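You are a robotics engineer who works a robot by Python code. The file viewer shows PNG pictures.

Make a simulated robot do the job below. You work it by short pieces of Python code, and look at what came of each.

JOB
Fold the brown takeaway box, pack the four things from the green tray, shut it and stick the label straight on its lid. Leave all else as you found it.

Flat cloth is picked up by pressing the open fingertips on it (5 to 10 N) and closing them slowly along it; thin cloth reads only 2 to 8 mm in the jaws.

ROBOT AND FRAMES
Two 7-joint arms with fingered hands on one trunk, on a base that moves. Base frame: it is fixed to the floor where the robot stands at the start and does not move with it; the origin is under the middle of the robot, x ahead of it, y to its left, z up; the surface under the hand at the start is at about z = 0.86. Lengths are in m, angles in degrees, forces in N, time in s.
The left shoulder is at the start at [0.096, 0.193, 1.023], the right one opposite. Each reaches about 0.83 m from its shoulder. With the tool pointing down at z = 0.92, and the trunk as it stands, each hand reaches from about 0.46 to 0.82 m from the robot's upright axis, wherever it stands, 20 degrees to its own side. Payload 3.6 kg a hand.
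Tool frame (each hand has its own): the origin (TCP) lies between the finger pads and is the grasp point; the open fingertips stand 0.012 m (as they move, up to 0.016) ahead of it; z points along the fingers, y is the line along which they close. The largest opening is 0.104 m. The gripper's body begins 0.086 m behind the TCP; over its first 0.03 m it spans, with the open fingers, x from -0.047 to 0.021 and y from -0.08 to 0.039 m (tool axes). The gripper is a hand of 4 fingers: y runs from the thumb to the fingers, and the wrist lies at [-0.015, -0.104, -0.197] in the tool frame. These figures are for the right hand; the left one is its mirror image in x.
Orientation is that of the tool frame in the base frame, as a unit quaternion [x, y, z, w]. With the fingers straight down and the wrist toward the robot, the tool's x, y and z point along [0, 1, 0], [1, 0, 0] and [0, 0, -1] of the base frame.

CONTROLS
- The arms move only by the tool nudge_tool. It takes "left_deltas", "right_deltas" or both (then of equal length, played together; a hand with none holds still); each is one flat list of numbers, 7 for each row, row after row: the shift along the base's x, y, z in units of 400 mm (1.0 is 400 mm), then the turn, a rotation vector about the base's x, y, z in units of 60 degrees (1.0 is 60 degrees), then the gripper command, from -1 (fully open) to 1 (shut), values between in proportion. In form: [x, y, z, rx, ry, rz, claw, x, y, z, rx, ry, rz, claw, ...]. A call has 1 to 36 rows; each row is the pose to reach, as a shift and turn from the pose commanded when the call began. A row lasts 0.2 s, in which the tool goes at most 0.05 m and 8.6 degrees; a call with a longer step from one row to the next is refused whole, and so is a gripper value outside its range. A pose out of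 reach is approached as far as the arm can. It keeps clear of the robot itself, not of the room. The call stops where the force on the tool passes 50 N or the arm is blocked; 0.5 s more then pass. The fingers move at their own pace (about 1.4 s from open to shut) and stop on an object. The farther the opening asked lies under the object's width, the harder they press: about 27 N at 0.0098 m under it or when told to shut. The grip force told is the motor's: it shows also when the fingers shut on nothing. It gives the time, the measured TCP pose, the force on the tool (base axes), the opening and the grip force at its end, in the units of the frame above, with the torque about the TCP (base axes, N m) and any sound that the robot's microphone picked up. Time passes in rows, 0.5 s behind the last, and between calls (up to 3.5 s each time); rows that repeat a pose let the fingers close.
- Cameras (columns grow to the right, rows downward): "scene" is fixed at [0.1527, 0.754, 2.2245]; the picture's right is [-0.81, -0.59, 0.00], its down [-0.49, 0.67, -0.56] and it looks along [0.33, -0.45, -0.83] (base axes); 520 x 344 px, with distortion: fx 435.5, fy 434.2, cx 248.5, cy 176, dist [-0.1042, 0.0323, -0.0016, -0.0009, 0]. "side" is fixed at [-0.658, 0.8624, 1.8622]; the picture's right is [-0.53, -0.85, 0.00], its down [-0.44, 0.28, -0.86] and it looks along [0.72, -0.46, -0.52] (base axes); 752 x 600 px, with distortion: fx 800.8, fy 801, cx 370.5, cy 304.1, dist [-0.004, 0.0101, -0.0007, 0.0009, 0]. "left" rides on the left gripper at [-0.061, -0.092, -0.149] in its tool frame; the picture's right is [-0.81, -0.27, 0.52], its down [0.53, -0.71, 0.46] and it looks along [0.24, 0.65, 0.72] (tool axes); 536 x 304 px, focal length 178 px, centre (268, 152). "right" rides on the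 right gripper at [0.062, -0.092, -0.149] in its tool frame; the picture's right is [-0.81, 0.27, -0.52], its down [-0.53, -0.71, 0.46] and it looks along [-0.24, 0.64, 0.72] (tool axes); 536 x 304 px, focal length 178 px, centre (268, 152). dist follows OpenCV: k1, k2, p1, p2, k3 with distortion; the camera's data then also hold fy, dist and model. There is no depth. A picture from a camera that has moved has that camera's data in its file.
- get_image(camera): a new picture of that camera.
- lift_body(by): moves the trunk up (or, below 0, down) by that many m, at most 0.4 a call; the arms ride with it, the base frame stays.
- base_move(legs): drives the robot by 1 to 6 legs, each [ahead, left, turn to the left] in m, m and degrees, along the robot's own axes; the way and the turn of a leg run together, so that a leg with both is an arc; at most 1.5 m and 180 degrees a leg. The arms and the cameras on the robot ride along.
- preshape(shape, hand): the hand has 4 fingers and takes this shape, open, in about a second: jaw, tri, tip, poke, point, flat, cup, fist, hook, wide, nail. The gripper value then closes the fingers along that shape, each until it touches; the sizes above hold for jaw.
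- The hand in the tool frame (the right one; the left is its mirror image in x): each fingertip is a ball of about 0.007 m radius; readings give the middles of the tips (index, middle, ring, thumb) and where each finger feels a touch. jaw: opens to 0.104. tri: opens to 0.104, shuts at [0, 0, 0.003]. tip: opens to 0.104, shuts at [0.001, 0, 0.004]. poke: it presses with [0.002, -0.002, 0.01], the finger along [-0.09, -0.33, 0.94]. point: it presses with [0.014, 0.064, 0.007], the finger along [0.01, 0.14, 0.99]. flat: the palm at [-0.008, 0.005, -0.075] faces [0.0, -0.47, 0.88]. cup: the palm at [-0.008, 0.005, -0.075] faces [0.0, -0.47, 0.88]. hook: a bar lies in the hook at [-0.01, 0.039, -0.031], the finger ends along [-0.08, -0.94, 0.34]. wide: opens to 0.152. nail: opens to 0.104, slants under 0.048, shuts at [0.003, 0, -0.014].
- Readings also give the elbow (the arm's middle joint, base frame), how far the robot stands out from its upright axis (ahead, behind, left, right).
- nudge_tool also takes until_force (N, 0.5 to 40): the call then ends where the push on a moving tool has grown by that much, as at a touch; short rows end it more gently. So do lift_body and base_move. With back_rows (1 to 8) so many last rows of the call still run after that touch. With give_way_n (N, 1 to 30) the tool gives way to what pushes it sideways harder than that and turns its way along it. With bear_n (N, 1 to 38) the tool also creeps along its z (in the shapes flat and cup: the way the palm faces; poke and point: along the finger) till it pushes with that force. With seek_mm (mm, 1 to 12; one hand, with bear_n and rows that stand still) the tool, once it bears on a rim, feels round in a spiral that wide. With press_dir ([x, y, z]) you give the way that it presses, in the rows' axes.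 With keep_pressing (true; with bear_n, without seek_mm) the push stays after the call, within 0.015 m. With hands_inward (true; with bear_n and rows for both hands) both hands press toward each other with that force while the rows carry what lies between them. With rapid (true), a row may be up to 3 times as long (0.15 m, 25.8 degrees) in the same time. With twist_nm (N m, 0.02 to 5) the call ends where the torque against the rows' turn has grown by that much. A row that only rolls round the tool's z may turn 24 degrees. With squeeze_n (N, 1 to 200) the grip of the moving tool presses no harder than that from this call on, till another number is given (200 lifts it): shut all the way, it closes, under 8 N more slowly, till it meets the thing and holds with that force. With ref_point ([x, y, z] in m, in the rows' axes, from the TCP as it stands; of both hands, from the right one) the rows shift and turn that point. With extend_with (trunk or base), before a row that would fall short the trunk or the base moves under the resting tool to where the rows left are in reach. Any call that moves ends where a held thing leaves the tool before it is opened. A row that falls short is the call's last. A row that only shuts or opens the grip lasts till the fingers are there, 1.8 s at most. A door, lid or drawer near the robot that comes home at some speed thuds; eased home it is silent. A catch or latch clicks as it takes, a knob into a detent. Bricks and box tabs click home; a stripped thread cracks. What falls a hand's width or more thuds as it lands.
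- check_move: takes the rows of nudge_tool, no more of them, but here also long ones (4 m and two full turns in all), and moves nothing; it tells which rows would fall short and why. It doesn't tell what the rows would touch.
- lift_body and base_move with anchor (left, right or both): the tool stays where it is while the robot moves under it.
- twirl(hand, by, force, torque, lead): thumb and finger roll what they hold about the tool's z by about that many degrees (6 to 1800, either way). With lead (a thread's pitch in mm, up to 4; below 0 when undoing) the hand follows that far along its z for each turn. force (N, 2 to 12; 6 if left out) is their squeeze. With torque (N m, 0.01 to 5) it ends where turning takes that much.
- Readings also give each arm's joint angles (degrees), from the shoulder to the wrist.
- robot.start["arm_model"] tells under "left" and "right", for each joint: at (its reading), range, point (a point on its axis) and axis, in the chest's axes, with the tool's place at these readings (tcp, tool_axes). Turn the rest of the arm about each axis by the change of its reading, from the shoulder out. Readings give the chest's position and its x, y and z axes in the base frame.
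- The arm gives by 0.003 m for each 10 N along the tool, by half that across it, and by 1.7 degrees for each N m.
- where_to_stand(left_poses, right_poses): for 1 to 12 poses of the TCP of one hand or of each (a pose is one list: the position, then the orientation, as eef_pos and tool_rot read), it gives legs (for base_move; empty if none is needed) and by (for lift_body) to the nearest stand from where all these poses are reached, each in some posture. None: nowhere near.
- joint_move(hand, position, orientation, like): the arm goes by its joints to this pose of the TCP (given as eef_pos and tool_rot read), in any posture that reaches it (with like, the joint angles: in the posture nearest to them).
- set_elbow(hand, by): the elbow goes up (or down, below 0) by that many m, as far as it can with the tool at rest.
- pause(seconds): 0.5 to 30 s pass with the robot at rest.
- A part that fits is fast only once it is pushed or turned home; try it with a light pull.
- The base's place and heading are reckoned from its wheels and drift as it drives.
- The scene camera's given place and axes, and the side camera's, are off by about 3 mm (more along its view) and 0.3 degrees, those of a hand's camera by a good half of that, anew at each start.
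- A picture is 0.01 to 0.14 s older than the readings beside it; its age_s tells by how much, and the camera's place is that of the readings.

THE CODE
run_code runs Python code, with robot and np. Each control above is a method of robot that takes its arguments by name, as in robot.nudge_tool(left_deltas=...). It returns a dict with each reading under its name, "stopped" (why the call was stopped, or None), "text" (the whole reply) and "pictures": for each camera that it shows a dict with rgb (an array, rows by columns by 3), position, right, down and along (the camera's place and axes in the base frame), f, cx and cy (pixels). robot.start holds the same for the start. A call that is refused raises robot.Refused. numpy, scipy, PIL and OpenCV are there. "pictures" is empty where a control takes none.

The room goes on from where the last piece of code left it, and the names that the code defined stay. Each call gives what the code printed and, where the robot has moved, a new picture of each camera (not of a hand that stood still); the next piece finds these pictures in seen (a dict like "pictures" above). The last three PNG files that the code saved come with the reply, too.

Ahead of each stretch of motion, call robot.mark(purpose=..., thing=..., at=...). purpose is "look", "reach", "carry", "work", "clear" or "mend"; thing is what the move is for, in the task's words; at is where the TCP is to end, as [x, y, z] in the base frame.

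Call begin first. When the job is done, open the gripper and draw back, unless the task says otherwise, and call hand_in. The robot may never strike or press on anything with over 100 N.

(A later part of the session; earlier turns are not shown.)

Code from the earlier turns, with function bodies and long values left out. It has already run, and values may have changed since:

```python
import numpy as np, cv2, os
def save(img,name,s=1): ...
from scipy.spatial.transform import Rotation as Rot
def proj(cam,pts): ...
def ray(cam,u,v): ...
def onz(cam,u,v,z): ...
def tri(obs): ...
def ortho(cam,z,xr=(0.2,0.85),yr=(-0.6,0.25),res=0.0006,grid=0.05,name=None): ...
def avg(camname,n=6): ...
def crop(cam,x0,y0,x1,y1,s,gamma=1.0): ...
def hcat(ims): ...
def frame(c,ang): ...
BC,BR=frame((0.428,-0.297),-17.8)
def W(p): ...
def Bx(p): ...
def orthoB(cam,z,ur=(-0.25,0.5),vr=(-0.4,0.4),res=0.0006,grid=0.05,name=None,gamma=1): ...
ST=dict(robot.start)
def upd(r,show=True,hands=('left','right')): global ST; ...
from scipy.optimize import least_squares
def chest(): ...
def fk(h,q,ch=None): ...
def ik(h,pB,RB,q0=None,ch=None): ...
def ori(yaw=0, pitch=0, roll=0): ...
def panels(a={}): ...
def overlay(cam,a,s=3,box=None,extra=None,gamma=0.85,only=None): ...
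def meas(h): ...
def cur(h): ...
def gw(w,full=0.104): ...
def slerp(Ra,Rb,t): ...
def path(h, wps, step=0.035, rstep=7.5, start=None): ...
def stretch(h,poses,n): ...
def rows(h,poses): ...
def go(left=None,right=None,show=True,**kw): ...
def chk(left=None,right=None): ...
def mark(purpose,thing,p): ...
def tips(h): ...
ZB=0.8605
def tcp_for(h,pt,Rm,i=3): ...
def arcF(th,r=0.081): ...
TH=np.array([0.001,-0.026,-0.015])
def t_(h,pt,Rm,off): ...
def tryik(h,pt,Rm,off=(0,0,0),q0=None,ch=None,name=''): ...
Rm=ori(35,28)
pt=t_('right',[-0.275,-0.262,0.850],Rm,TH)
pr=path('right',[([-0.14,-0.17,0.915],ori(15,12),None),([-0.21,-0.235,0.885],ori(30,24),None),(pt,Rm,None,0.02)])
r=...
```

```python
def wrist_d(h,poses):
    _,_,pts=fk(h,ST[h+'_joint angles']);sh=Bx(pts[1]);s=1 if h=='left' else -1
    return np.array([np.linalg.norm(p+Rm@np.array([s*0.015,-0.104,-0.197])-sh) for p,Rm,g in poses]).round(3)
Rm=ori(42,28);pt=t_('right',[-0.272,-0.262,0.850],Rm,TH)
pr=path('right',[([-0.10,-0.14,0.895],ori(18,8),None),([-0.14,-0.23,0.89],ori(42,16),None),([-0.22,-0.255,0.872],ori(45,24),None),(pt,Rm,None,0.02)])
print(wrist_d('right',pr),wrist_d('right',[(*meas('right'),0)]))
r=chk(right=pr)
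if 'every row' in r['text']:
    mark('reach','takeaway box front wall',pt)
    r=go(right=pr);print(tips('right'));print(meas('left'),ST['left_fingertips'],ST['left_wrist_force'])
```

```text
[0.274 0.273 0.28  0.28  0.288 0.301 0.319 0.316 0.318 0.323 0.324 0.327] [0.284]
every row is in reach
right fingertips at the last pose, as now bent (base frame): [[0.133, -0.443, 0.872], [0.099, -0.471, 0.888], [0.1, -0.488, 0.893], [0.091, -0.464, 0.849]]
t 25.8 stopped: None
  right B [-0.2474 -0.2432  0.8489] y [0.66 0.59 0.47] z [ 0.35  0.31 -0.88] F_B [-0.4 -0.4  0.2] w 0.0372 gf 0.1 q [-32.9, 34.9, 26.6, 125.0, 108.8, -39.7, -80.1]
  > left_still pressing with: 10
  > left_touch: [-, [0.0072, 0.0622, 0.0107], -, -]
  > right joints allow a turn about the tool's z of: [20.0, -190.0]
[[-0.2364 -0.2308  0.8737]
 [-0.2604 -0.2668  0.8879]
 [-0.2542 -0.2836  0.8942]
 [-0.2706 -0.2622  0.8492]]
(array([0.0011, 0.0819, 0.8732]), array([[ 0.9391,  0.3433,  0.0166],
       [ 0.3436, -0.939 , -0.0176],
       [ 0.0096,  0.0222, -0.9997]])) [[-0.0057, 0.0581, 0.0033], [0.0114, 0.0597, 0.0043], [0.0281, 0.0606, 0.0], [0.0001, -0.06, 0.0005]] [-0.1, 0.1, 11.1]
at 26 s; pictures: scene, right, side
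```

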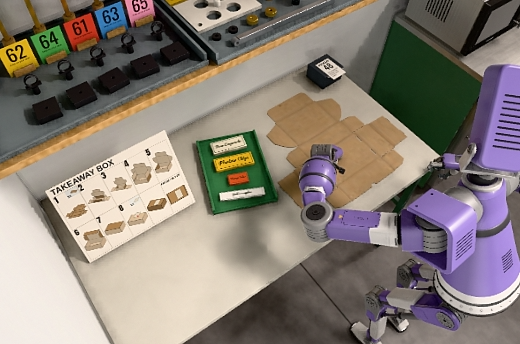

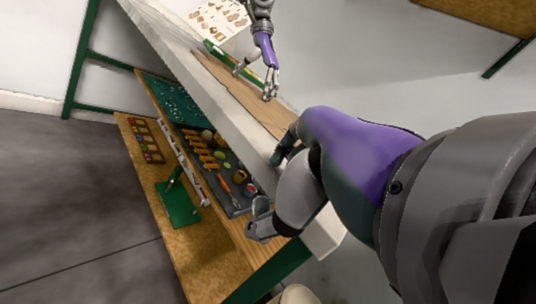

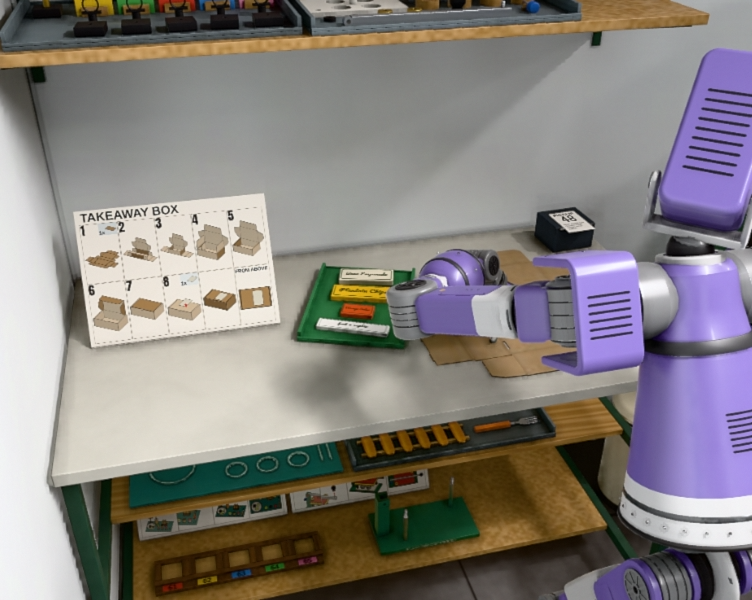

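```python
p,Rm=meas('left')
Rn=Rot.from_rotvec(Rm[:,0]*np.radians(0)).as_matrix()@ori(-70,1.6)
tgt=p+[-0.101,-0.168,0]
mark('carry','takeaway box',tgt)
pl=path('left',[(p,Rn,None),(p,Rn,None),(p+(tgt-p)*0.03,Rn,None),(p+(tgt-p)*0.09,Rn,None),(p+(tgt-p)*0.94,Rn,None,0.018),(tgt,Rn,None,0.006)])
r=chk(left=pl)
r=go(left=pl,bear_n=6);print(tips('left'),ST['left_fingertips'],ST['left_ft_torque'])
def snap(names=('left','right','scene','side'),n=3): return {k:avg(k,n) for k in names}
S=snap()
BOX={'u':-0.096,'v':-0.171}
save(overlay(S['left'],BOX,4,(160,0,536,304)),'a.png')
save(overlay(S['right'],BOX,5,(150,0,360,280)),'b.png')
```

```text
every row is in reach
left fingertips at the last pose, as now bent (base frame): [[0.301, -0.404, 0.864], [0.318, -0.405, 0.863], [0.336, -0.405, 0.867], [0.303, -0.286, 0.866]]
t 29.5 stopped: None
  left B [-0.0998 -0.0861  0.8727] y [ 0.34 -0.94  0.02] z [-0.   -0.02 -1.  ] F_B [1.4 2.5 5.9] w 0.0973 gf 0.2 q [83.7, 22.4, -83.9, 104.4, 55.0, -54.0, 12.4]
  > left_touch: [-, [0.0103, 0.0625, 0.0107], -, -]
  > left joints allow a turn about the tool's z of: [170.0, -90.0]
[[-0.0856 -0.1428  0.8704]
 [-0.0689 -0.1385  0.8693]
 [-0.0529 -0.1337  0.8735]
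 [-0.1195 -0.0308  0.8712]] [[-0.0057, 0.0581, 0.0033], [0.0114, 0.0597, 0.0043], [0.0281, 0.0606, 0.0], [0.0002, -0.0588, 0.0006]] [-0.34, -0.09, 0.14]
at 30 s; pictures: scene, left, side, a.png, b.png
```

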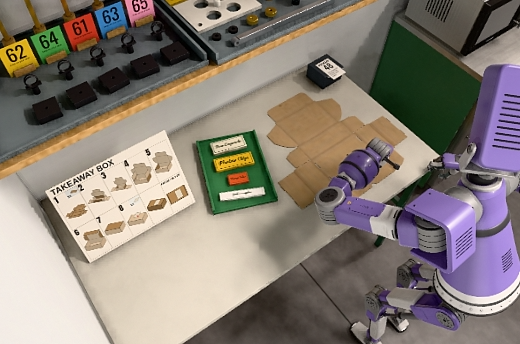

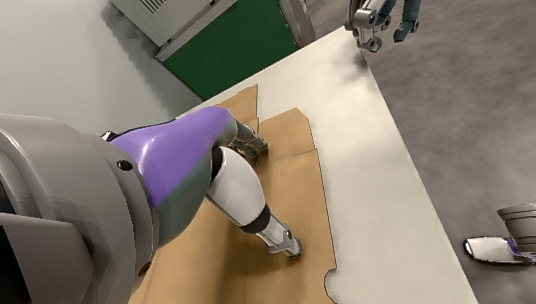

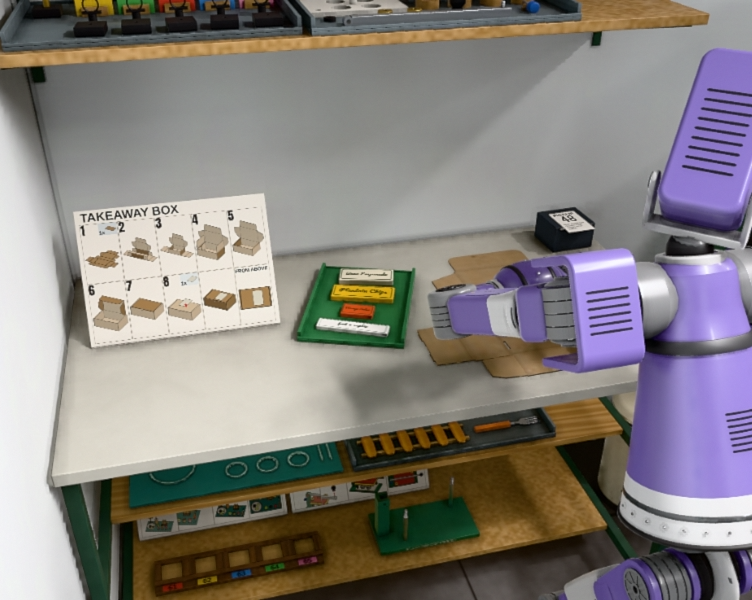

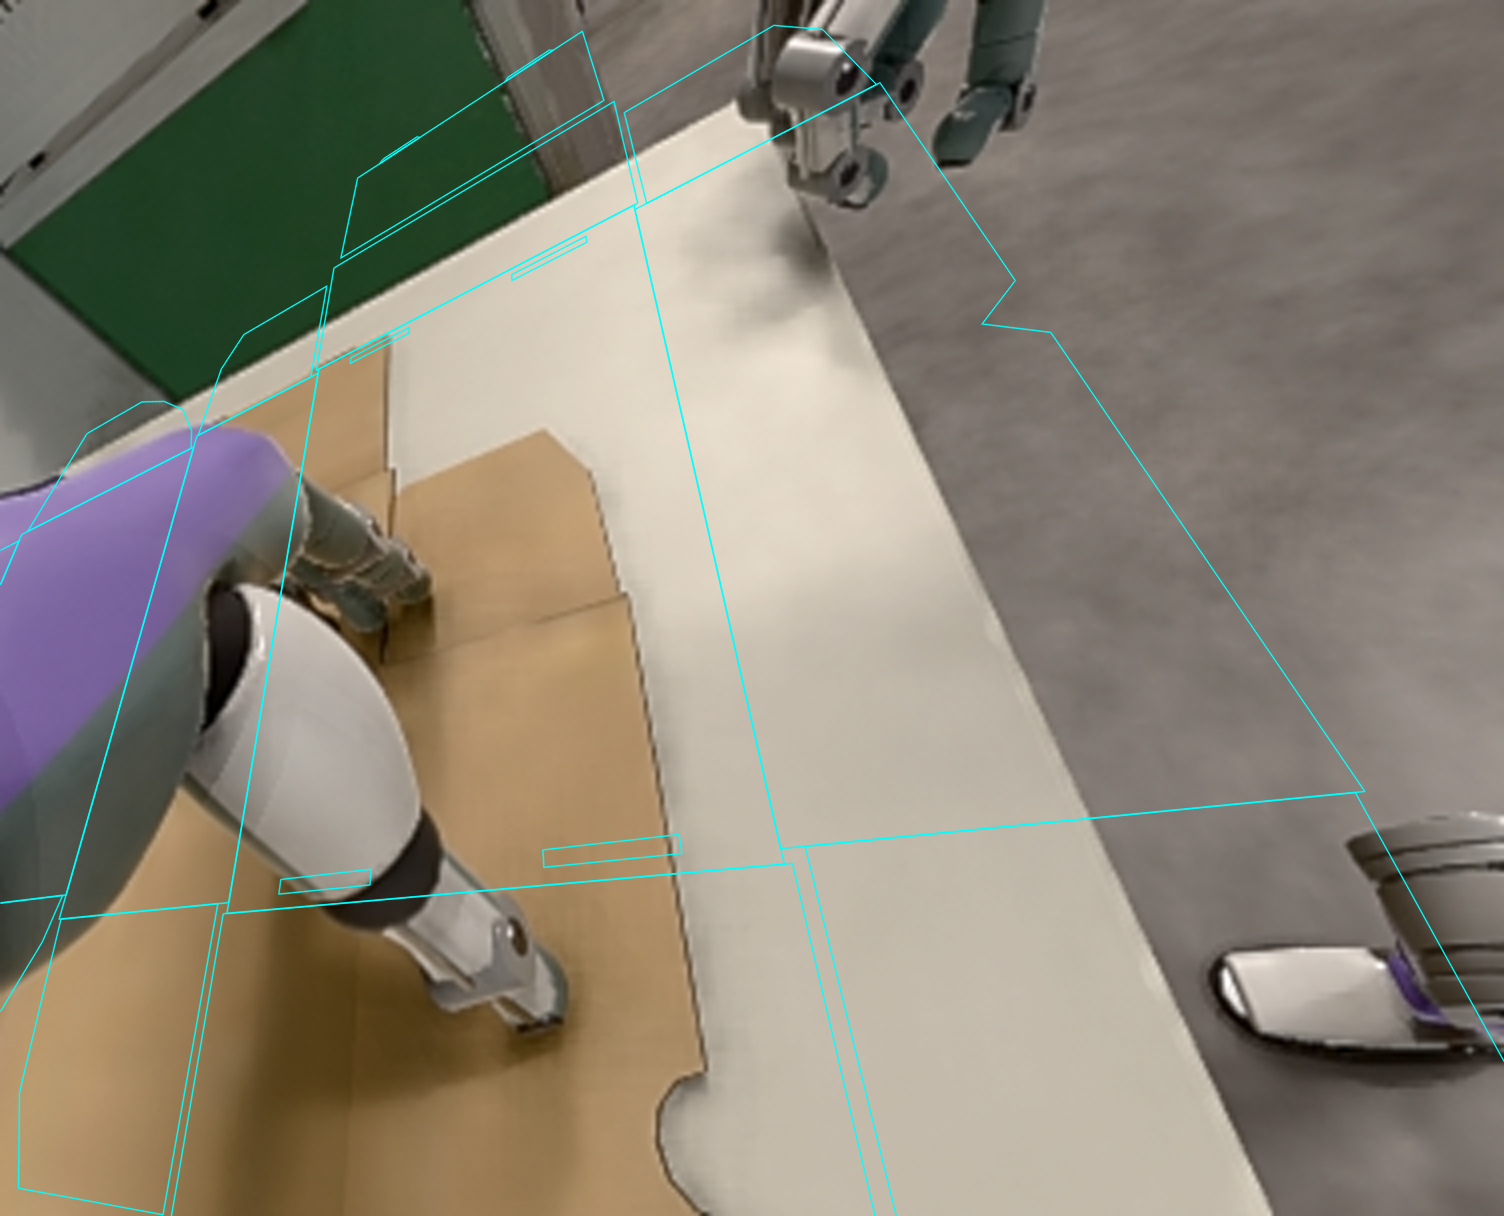

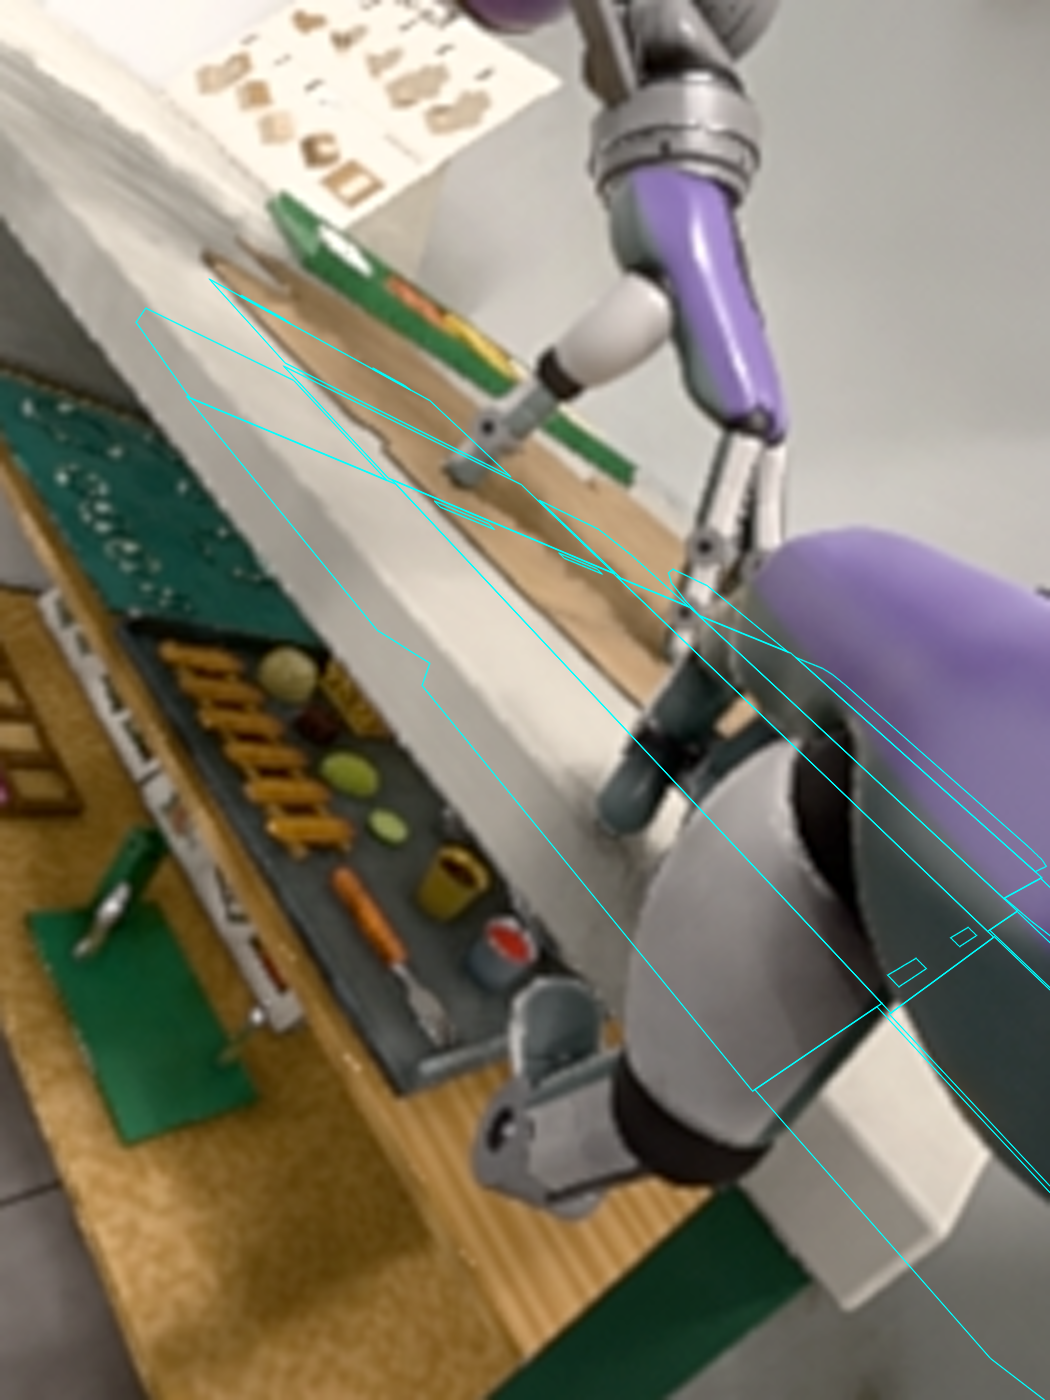

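```python
mark('mend','takeaway box',[0.0,0.12,0.88])
pl=path('left',[([-0.085,-0.06,0.895],ori(-72,0),None,0.02),([-0.03,0.06,0.895],ori(-80,-8),None)])
r=go(left=pl)
upd(robot.preshape(shape='flat',hand='left'),hands=('left',));print(ST['left_fingertips'],tips('left'))
S=snap()
BOX={'u':0.006,'v':-0.004}
save(overlay(S['left'],BOX,4,(160,0,536,304),extra=tips('left')),'a.png')
save(overlay(S['right'],BOX,6,(160,0,340,170),extra=tips('left')),'b.png')
```

```text
t 31.7 stopped: None
  left B [-0.0301  0.0624  0.8939] y [ 0.17 -0.97 -0.14] z [-0.03  0.14 -0.99] F_B [-0.4 -1.  -0.8] w 0.0986 gf 0.0 q [92.1, 35.4, -81.4, 94.3, 84.7, -61.2, -25.4]
  > left joints allow a turn about the tool's z of: [140.0, -180.0]
t 32.6 stopped: None
  left B [-0.0303  0.0621  0.8937] y [ 0.17 -0.97 -0.14] z [-0.03  0.14 -0.99] F_B [-0.4  0.3 -0.2] w 0.0958 gf 0.0 q [92.1, 35.4, -81.4, 94.3, 84.6, -61.2, -25.2]
[[-0.011, 0.0951, -0.0224], [0.0114, 0.0995, -0.0134], [0.0327, 0.0954, -0.0214], [-0.0484, 0.0516, -0.0439]] [[-0.0241 -0.0357  0.9022]
 [-0.0015 -0.0347  0.8926]
 [ 0.019  -0.0281  0.9011]
 [-0.0679 -0.0029  0.9298]]
at 33 s; pictures: scene, left, side, a.png, b.png
```

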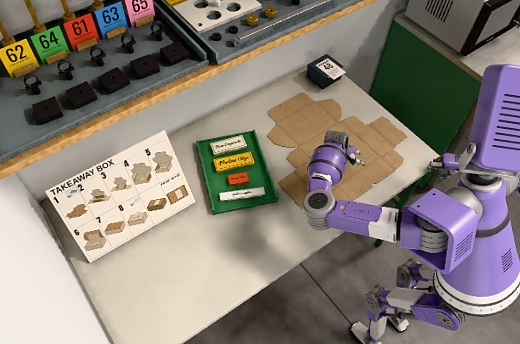

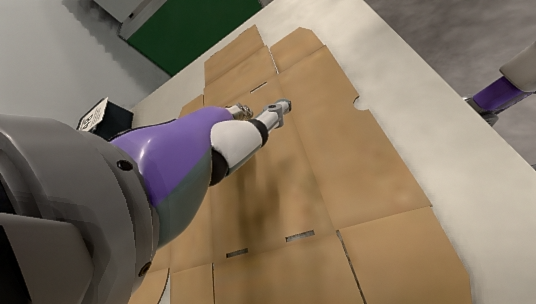

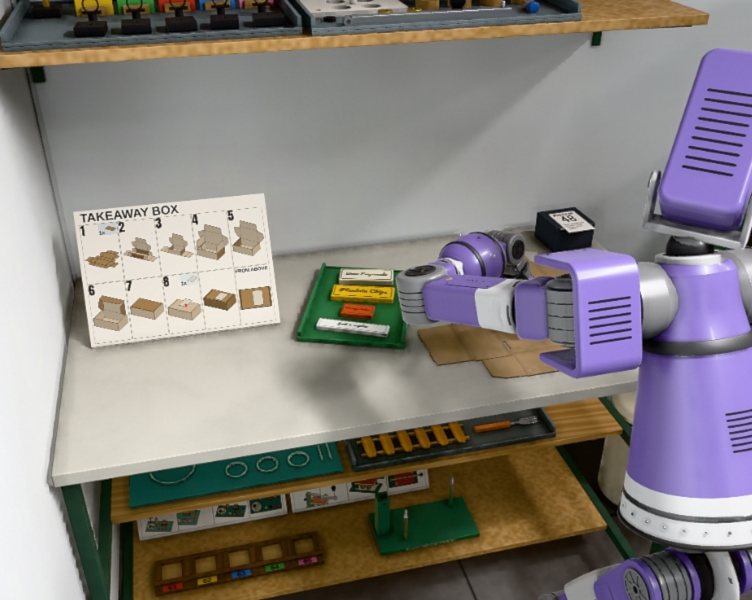

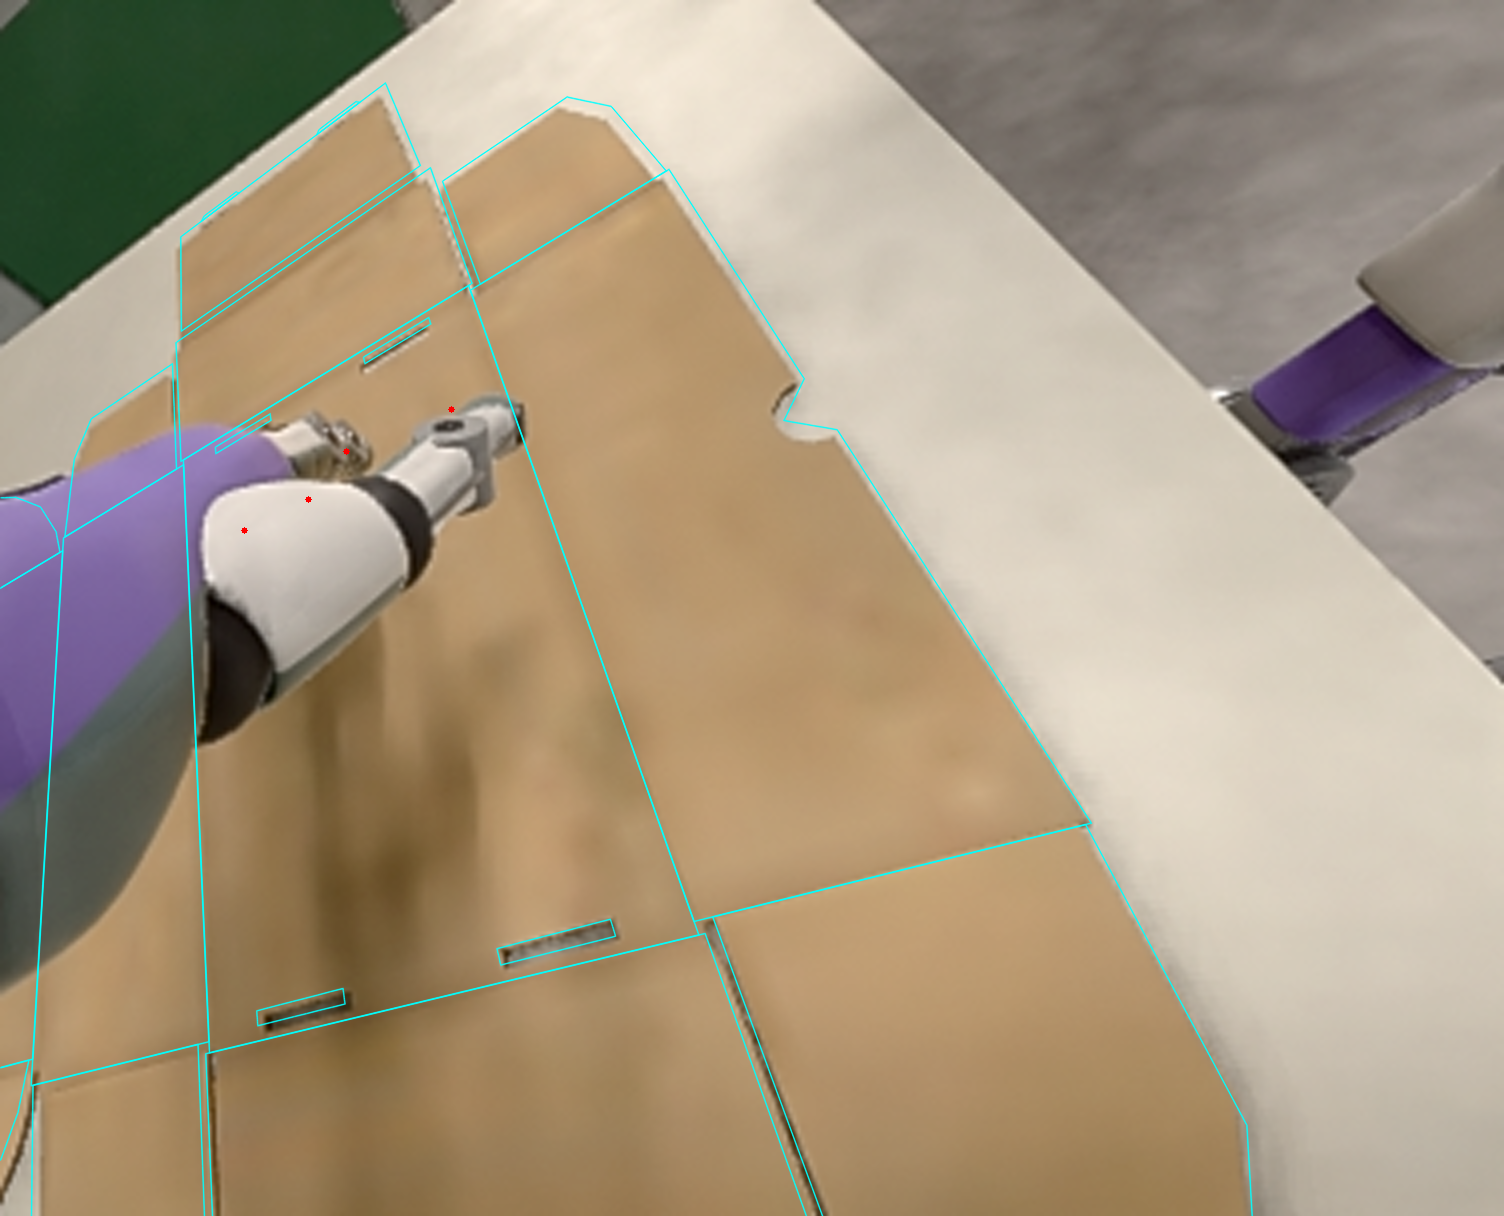

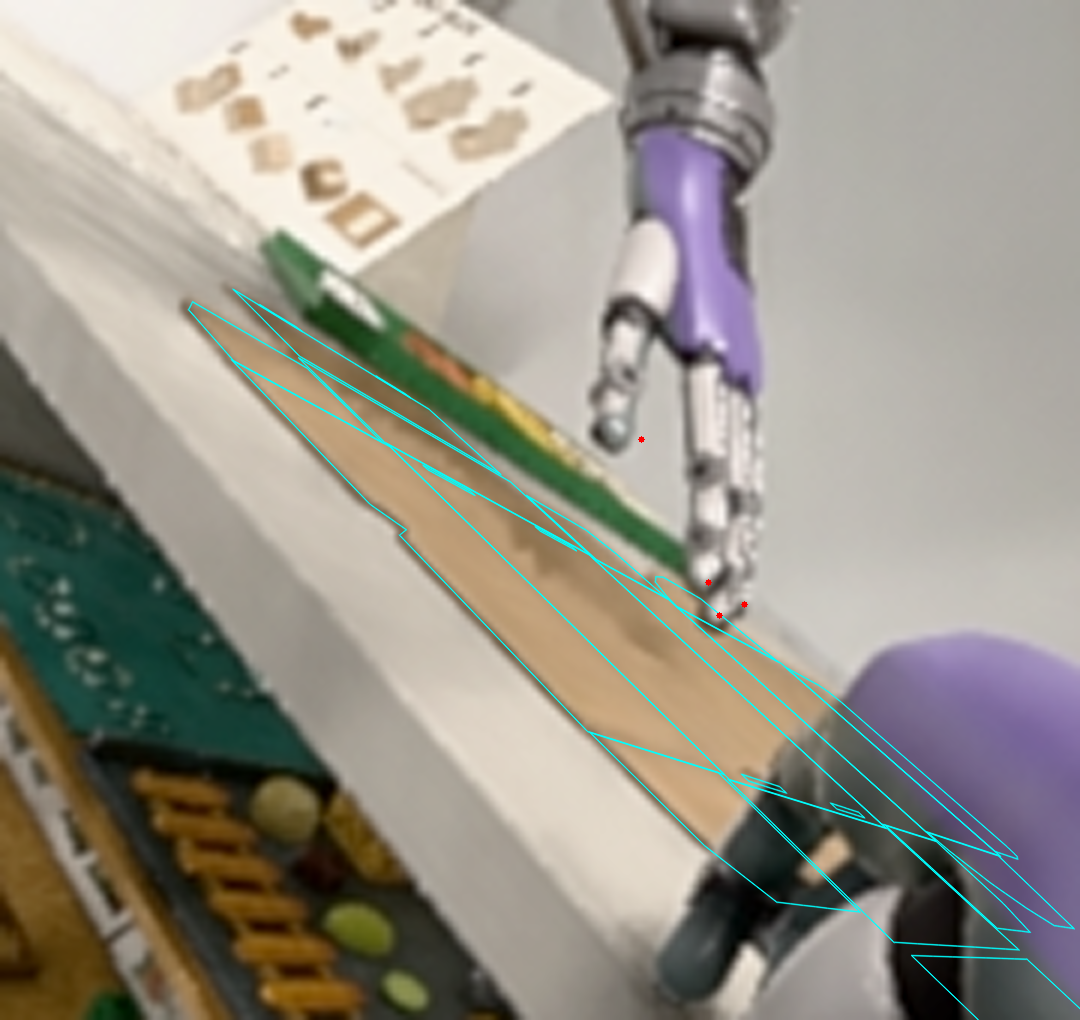

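```python
Rm=ori(-85,-8);pt=tcp_for('left',[0.045,0.008,0.874],Rm,1)
mark('reach','takeaway box floor',pt-[0,0,0.005])
r=go(left=path('left',[(pt+[0,0,0.008],Rm,None,0.03),(pt,Rm,None,0.008)]))
r=go(left=path('left',[(pt-[0,0,0.012],Rm,None,0.004)]),until_force=4)
print(tips('left'))
p,_=meas('left');dd=np.array([-0.103,-0.168,0])
mark('carry','takeaway box',p+dd)
r=go(left=path('left',[(p,Rm,None)]*2+[(p+dd*0.03,Rm,None),(p+dd*0.09,Rm,None),(p+dd*0.2,Rm,None,0.012)]),bear_n=7,press_dir=[0,0,-1]);print(tips('left'))
S=snap()
BOX={'u':0.006+dd[0]*.2,'v':-0.004+dd[1]*.2}
save(overlay(S['left'],BOX,4,(160,0,536,304),extra=tips('left')),'a.png')
```

```text
t 33.8 stopped: None
  left B [0.023  0.1076 0.8737] y [ 0.09 -0.98 -0.15] z [-0.01  0.15 -0.99] F_B [-0.3 -0.1 -0.1] w 0.0958 gf 0.2 q [90.8, 32.6, -78.3, 75.8, 92.9, -64.8, -48.6]
  > left joints allow a turn about the tool's z of: [60.0, -210.0]
t 35.2 stopped: stopped in row 3 (left hand): the force on the tool changed by as much as was asked; the commanded pose now lies on the row's line, as far along as the tool got
  left B [0.0229 0.1079 0.8643] y [ 0.09 -0.99 -0.14] z [-0.01  0.14 -0.99] F_B [-0.5 -0.3  1.7] w 0.0958 gf 0.0 q [89.7, 32.4, -78.0, 75.0, 92.6, -63.9, -49.5]
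  > left_touch: [-, [0.0114, 0.1062, -0.0153], -, -]
  > left joints allow a turn about the tool's z of: [50.0, -210.0]
  > stopped in row 3 (left hand): the force on the tool changed by as much as was asked; the commanded pose now lies on the row's line, as far along as the tool got
[[ 0.0196  0.0088  0.8755]
 [ 0.044   0.0004  0.8687]
 [ 0.0652  0.0113  0.8739]
 [-0.0109  0.0413  0.9022]]
t 36.9 stopped: None
  left B [0.0044 0.0746 0.8614] y [ 0.1  -0.99 -0.13] z [-0.01  0.13 -0.99] F_B [1.5 2.1 4.9] w 0.0958 gf 0.0 q [88.5, 31.5, -78.7, 80.7, 88.9, -61.3, -42.4]
  > left_touch: [-, [0.0121, 0.1082, -0.0163], -, -]
  > left joints allow a turn about the tool's z of: [70.0, -210.0]
[[ 0.0017 -0.0243  0.8741]
 [ 0.0271 -0.0325  0.8684]
 [ 0.0474 -0.0214  0.8727]
 [-0.0292  0.0084  0.9   ]]
at 37 s; pictures: scene, left, side, a.png
```

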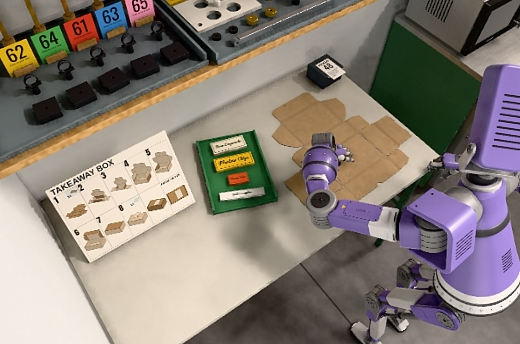

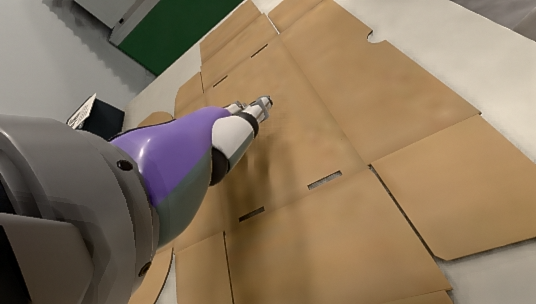

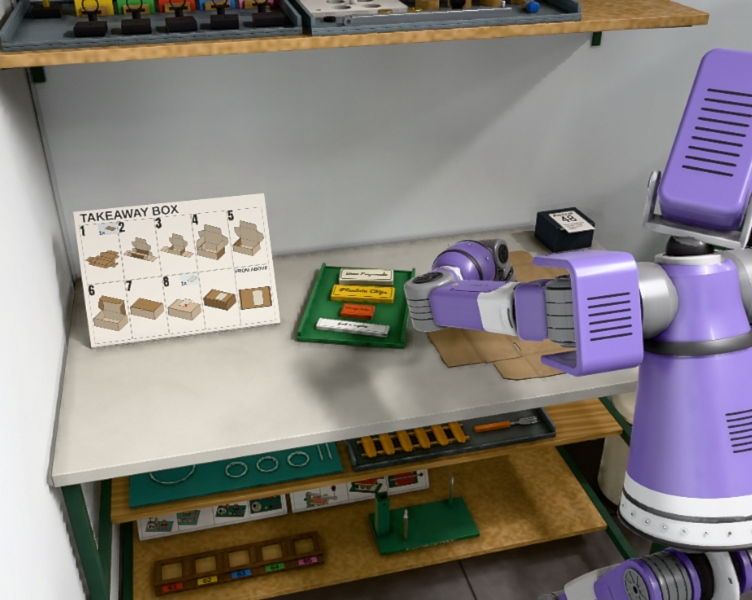

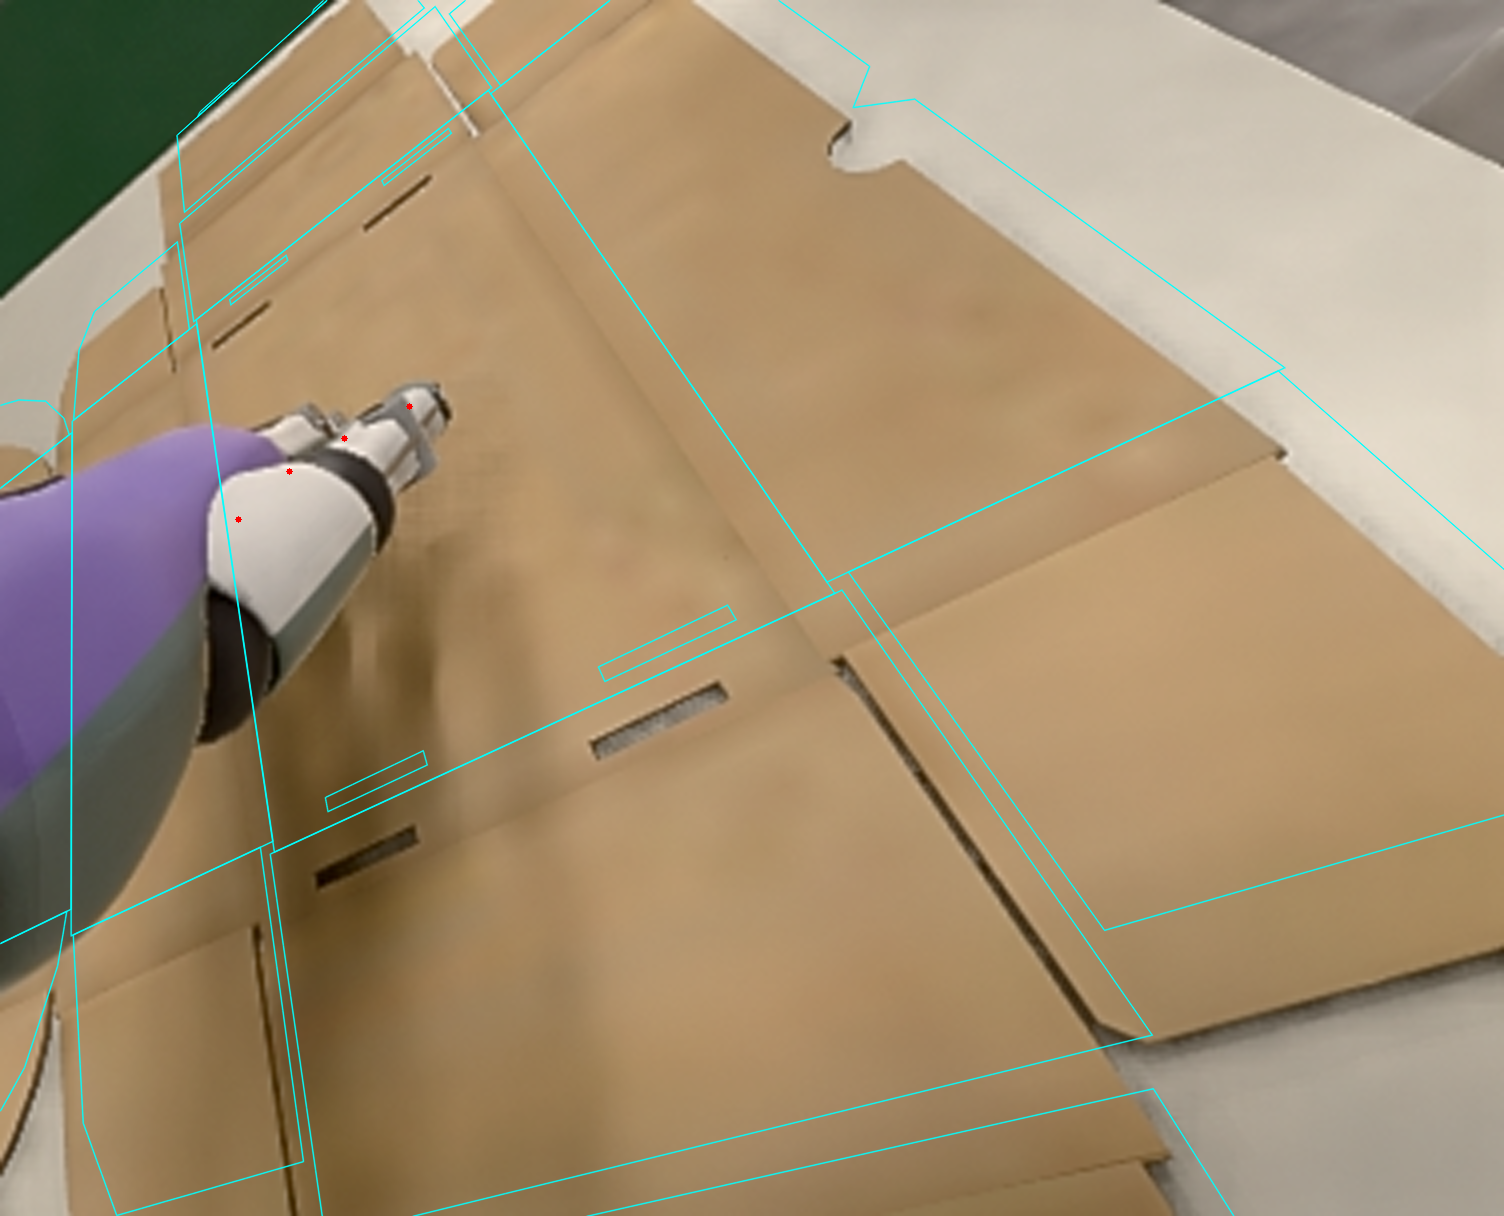

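```python
def ptf(a):
    g=lambda k:np.radians(a.get(k,0))
    def T(Tr,axis,pt,ang):
        Rm,t=Tr;Ri=Rot.from_rotvec(np.array(axis,float)*ang).as_matrix();pt=np.array(pt,float)
        return Rm@Ri, Rm@(pt-Ri@pt)+t
    o={}
    I=o['floor']=(Rot.from_euler('z',a.get('yaw',0),degrees=True).as_matrix(),np.array([a.get('u',0),a.get('v',0),ZB+a.get('z',0)]))
    o['F']=T(I,(0,1,0),(-.0765,0,0),g('F'));o['K']=T(I,(0,-1,0),(.0765,0,0),g('K'))
    o['L']=T(o['K'],(0,-1,0),(.158,0,0),g('L'));o['T']=T(o['L'],(0,-1,0),(.308,0,0),g('T'))
    for s,n in ((1,'l'),(-1,'r')):
        o['EF'+n]=T(o['F'],(s,0,0),(0,s*.118,0),g('EF'+n));o['EK'+n]=T(o['K'],(s,0,0),(0,s*.118,0),g('EK'+n))
        o['W'+n]=T(o['L'],(s,0,0),(0,s*.11,0),g('W'+n));o['O'+n]=T(I,(s,0,0),(0,s*.121,0),g('O'+n))
        o['N'+n]=T(T(o['O'+n],(s,0,0),(0,s*.204,0),g('N'+n)/2),(s,0,0),(0,s*.21,0),g('N'+n)/2)
    return o
def bp(a,name,x,y,z=0):
    Rm,t=ptf(a)[name];return Rm@np.array([x,y,z])+t
def fitbox(obs,keys,a0):
    sc=np.array([0.001 if k in('u','v','z') else 1 for k in keys])
    def mk(x): return dict(a0,**{k:float(v) for k,v in zip(keys,x*sc)})
    def f(x):
        a=mk(x);return np.concatenate([proj(c,W(bp(a,n,*xy)))-np.array(px) for c,n,xy,px in obs])
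    s=least_squares(f,np.array([a0.get(k,0) for k in keys])/sc)
    a=mk(s.x);print({k:round(a[k],4) for k in keys},'res',s.fun.round(1));return a
def px(X,Y,s,x0=0,y0=0): return (X/s+x0,Y/s+y0)
c=S['left'];q_=lambda X,Y:px(X,Y,4,160,0)
BOX=fitbox([(c,'floor',(-.041,.115),q_(660,720)),(c,'floor',(.041,.115),q_(367,857)),(c,'floor',(-.041,-.116),q_(397,203)),(c,'floor',(.041,-.116),q_(241,325)),
 (c,'F',(-.158,.118),q_(1287,453)),(c,'F',(-.158,-.011),q_(850,122)),(c,'F',(-.158,.011),q_(903,160)),(c,'Ol',(-.078,.204),q_(1168,1157))],['u','v','yaw'],BOX)
p,_=meas('left');dd=np.array([-0.098-BOX['u'],-0.172-BOX['v'],0]);print(dd)
mark('carry','takeaway box',p+dd)
r=go(left=path('left',[(p+dd*0.02,Rm,None),(p+dd*0.06,Rm,None),(p+dd*0.95,Rm,None,0.012),(p+dd,Rm,None,0.005)]),bear_n=6,press_dir=[0,0,-1]);print(tips('left'))
S=snap()
BOX=dict(BOX,u=-0.098,v=-0.172)
save(overlay(S['left'],BOX,4,(160,0,536,304),extra=tips('left')),'a.png')
save(overlay(S['right'],BOX,5,(150,0,360,280)),'b.png')
```

```text
{'u': -0.0029, 'v': -0.0215, 'yaw': 1.1283} res [-1.3  0.1 -2.   0.2 -0.4 -1.2 -0.7 -0.9 -0.3 -1.8  0.  -1.6 -0.5 -1.4  0.7  2. ]
[-0.0951 -0.1505  0.    ]
t 41.1 stopped: None
  left B [-0.0918 -0.0752  0.8615] y [ 0.08 -0.99 -0.13] z [-0.02  0.13 -0.99] F_B [2.6 2.5 6.2] w 0.0958 gf 0.0 q [86.6, 17.1, -83.5, 93.4, 70.5, -60.9, -11.8]
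  > left_touch: [-, [0.0106, 0.1075, -0.0149], -, -]
  > left joints allow a turn about the tool's z of: [90.0, -160.0]
[[-0.0955 -0.174   0.874 ]
 [-0.0715 -0.1812  0.8673]
 [-0.0498 -0.1717  0.8722]
 [-0.1257 -0.1411  0.9004]]
at 41 s; pictures: scene, left, side, a.png, b.png
```

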